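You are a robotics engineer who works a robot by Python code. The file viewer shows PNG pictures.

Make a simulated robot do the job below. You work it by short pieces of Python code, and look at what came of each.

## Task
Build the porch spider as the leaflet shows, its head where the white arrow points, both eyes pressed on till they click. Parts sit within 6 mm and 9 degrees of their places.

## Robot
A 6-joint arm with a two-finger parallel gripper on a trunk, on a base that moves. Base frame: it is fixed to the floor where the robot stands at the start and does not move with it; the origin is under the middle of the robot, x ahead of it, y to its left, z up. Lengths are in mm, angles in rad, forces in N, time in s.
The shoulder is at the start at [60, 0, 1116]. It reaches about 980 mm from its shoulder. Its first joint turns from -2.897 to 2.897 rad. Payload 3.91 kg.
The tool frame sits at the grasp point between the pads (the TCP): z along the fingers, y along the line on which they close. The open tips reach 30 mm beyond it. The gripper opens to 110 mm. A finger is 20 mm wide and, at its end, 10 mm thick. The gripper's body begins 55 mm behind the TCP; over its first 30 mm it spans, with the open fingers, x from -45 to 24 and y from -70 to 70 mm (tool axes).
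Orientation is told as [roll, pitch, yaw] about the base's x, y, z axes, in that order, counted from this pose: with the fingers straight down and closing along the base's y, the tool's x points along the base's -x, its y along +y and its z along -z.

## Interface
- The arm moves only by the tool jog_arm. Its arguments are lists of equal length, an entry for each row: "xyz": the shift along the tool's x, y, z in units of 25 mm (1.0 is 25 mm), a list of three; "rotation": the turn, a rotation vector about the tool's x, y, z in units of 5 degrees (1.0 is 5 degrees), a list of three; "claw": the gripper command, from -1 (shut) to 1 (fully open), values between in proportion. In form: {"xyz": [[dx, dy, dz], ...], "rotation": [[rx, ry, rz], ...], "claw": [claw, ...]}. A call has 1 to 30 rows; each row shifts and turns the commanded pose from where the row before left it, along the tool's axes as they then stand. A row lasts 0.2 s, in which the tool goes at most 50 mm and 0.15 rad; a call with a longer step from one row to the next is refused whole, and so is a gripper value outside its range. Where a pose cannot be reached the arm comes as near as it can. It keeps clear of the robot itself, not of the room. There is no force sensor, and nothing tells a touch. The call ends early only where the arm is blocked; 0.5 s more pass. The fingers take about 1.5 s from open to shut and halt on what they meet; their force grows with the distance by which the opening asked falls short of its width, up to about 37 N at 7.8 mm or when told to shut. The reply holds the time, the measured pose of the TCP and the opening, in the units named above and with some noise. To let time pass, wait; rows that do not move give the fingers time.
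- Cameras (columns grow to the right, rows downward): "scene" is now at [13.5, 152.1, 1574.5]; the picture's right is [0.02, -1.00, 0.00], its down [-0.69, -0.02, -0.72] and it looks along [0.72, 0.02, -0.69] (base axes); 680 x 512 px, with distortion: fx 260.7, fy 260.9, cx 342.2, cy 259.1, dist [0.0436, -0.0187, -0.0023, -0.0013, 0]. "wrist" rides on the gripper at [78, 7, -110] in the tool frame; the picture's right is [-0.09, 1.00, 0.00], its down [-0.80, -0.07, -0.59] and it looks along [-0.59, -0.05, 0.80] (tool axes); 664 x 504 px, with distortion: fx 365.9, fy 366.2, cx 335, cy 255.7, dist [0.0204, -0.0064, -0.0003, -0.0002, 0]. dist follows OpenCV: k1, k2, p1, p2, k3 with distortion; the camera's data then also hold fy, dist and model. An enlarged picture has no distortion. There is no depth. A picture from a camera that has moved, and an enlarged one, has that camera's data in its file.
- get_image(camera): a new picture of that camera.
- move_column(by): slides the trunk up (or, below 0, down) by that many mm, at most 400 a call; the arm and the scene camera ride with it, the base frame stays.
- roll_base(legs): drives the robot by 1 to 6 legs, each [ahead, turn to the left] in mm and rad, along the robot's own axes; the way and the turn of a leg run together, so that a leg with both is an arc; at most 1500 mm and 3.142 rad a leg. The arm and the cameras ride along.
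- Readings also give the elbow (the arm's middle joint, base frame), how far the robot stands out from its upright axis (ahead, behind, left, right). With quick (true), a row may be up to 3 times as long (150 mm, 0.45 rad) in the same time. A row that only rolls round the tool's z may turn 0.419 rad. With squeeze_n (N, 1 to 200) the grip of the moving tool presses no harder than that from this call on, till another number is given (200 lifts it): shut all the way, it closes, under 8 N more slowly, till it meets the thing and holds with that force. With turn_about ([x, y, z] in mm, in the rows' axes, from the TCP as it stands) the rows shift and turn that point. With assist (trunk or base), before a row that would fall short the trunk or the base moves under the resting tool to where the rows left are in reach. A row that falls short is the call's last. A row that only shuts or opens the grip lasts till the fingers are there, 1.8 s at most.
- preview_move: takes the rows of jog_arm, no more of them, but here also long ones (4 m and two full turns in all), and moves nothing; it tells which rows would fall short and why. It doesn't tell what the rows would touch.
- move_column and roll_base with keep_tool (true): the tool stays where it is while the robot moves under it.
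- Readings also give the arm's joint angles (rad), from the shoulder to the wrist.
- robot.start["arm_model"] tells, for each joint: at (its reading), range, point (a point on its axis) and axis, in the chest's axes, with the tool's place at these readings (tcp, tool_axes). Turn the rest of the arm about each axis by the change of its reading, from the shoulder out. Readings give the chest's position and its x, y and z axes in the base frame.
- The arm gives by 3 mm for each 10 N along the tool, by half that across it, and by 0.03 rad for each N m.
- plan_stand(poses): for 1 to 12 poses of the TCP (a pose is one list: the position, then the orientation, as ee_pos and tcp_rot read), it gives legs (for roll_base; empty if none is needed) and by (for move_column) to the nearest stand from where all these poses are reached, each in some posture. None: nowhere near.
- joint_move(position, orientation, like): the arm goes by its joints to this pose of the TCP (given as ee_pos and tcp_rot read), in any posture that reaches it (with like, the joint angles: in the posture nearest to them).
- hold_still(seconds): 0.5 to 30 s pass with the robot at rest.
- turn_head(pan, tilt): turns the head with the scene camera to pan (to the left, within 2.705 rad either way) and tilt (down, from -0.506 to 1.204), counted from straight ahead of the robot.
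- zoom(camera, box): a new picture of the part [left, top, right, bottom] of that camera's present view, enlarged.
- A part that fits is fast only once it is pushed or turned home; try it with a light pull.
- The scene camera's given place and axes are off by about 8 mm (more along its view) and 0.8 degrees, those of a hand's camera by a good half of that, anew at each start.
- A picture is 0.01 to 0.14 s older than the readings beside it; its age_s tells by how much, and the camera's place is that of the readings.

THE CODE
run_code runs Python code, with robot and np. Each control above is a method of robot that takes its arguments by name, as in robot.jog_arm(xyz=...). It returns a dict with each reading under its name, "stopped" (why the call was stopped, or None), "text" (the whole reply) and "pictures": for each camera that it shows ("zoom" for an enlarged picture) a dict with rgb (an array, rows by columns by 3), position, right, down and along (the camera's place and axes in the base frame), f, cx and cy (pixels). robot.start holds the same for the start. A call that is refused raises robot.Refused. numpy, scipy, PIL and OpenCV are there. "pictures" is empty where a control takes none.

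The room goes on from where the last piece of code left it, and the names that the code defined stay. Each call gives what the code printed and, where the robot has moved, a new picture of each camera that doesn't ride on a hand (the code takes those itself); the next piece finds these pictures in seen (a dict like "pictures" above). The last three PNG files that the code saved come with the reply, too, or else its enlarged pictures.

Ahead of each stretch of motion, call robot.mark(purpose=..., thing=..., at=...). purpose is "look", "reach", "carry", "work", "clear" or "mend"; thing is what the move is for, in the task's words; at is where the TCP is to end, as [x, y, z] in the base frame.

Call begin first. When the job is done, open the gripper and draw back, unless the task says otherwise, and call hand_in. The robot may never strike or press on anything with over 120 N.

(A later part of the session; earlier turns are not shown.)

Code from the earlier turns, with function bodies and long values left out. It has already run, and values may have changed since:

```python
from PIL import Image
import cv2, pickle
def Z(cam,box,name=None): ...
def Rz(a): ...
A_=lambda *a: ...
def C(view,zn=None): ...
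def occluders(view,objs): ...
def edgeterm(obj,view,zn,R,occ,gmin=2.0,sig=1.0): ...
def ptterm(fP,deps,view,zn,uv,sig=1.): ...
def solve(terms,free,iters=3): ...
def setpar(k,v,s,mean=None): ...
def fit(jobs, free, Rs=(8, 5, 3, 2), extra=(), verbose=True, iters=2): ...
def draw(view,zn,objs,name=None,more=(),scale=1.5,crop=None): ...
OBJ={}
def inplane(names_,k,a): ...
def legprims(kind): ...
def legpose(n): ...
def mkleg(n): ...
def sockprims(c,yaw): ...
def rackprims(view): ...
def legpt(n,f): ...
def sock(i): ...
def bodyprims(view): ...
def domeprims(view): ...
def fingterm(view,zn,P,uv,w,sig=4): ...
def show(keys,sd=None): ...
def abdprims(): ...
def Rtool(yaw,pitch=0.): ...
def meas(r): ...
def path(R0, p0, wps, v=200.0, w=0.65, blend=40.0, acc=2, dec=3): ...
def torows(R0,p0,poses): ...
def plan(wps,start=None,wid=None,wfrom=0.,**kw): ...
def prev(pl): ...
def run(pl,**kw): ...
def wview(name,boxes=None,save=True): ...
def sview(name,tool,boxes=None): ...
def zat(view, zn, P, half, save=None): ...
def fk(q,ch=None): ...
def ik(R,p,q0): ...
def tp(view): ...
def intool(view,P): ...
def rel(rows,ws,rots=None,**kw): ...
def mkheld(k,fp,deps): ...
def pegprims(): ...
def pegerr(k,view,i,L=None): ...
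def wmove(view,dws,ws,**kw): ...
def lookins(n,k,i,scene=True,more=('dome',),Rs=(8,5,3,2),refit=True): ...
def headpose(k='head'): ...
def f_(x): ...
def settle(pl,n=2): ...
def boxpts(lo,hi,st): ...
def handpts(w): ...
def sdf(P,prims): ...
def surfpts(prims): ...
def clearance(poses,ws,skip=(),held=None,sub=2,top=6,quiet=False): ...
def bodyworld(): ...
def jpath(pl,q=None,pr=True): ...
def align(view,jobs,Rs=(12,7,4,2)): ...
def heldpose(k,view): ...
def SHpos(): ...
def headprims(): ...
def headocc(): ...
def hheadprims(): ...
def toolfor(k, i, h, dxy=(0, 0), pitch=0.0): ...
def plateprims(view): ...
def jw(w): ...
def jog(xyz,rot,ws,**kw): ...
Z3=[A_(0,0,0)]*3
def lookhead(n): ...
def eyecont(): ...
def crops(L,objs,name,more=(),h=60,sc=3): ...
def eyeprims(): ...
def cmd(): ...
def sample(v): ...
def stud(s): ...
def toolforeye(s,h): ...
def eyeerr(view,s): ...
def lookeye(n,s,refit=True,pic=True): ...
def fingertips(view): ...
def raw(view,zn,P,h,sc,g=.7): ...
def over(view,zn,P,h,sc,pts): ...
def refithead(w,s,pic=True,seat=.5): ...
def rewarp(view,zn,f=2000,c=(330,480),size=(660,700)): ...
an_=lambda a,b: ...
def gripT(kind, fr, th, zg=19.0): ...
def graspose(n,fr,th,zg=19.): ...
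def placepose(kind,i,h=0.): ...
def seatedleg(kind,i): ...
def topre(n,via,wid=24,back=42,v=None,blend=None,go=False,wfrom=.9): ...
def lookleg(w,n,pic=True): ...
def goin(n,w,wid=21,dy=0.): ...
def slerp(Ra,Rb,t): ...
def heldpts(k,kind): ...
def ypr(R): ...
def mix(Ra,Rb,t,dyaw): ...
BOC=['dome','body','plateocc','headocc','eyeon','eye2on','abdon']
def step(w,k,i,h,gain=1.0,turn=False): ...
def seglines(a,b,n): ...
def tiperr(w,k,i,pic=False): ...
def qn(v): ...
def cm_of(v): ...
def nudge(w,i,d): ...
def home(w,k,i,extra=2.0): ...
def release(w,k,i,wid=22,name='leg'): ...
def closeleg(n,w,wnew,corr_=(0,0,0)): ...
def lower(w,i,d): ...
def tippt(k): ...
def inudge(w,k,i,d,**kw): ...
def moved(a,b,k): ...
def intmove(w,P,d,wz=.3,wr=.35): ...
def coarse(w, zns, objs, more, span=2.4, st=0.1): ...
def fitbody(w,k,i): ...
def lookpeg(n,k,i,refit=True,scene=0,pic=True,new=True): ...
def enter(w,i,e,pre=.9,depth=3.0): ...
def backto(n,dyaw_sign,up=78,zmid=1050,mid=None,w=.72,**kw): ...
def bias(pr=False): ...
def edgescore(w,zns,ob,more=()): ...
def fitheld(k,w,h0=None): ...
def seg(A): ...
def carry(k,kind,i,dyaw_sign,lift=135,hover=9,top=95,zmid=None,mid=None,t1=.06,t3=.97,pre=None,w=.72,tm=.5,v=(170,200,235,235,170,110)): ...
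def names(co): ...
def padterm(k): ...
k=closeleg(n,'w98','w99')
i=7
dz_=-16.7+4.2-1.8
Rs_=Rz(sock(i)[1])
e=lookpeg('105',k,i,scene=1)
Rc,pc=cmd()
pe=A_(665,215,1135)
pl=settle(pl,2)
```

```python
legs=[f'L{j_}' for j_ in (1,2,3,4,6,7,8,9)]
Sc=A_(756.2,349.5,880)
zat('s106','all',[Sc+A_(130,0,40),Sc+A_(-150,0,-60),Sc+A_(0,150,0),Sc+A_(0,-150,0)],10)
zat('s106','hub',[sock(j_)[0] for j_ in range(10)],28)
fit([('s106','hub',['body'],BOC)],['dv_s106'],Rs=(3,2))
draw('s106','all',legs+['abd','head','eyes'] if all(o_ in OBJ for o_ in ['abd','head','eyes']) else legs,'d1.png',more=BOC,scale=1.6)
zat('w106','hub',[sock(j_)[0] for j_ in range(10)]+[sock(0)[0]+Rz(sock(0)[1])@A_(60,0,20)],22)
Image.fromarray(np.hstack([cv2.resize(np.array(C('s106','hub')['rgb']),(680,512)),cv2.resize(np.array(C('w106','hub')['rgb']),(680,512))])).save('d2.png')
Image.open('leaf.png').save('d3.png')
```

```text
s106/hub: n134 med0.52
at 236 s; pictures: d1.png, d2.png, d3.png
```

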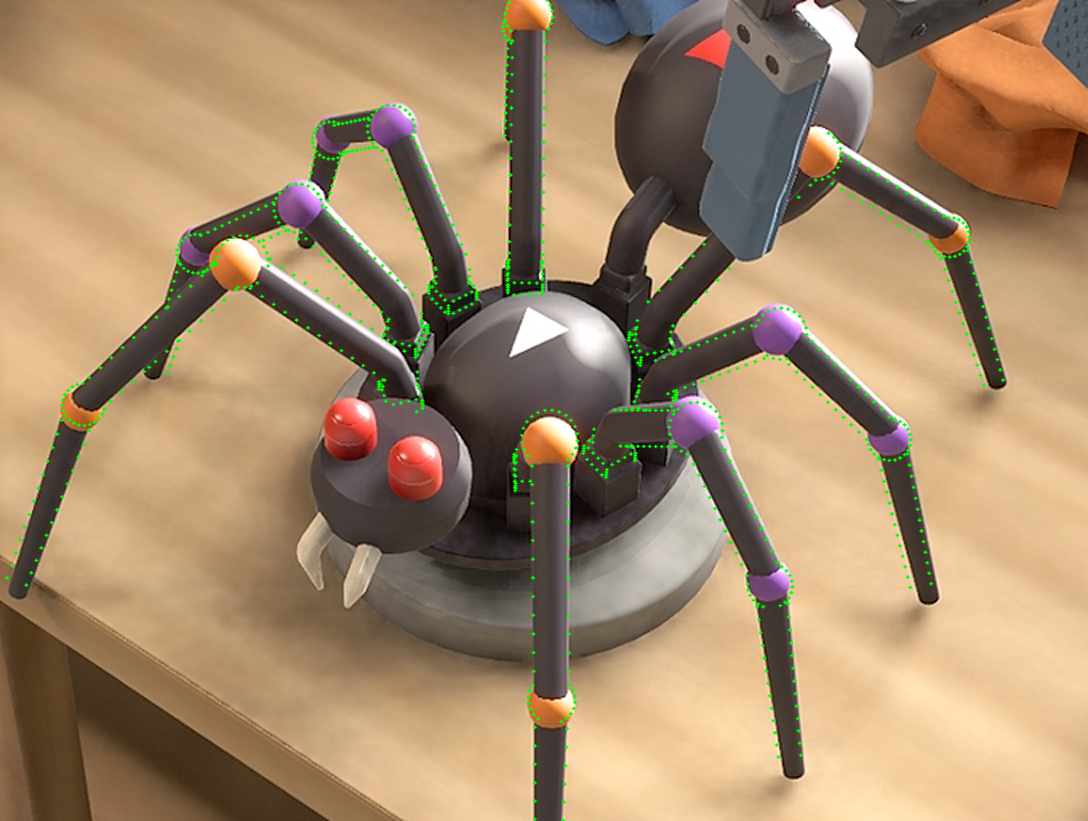

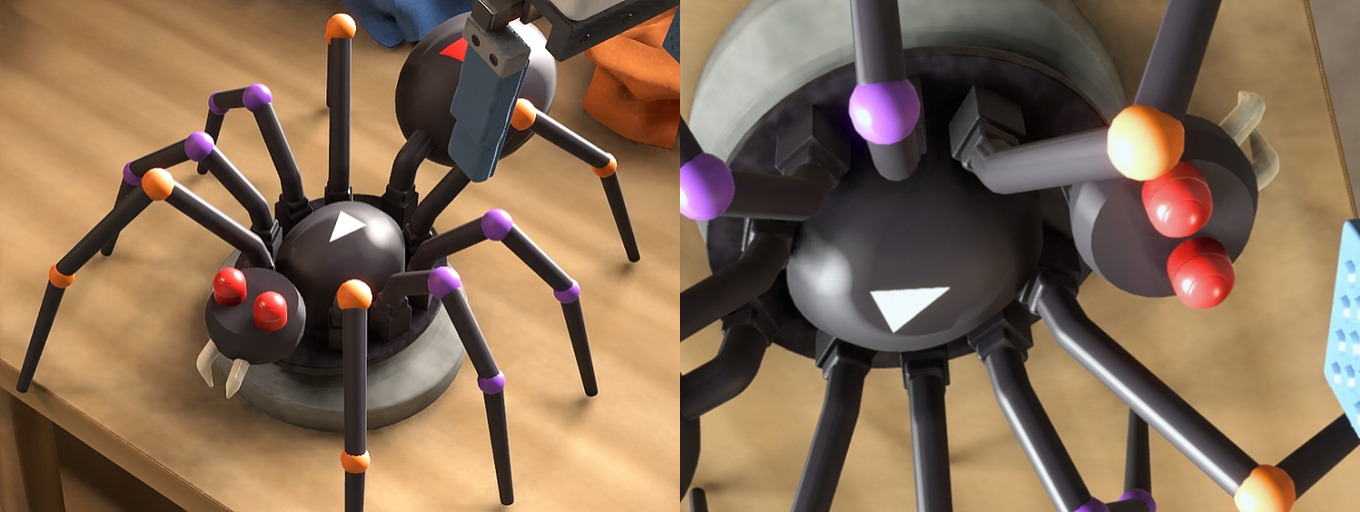

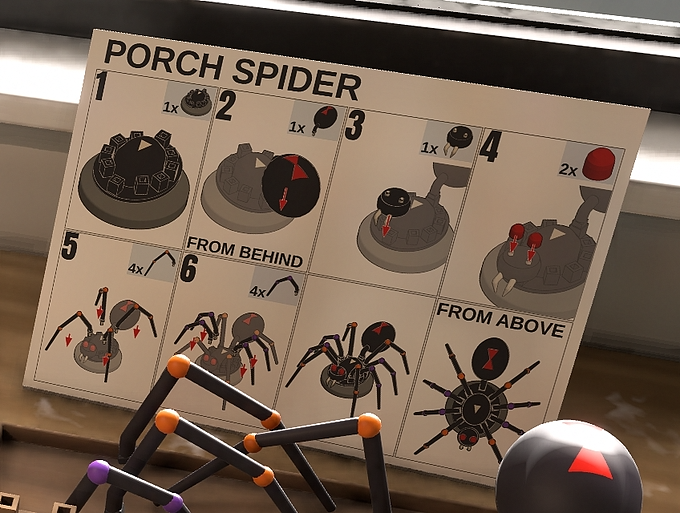

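Request:
hand_in()

```text
Handed in.
```

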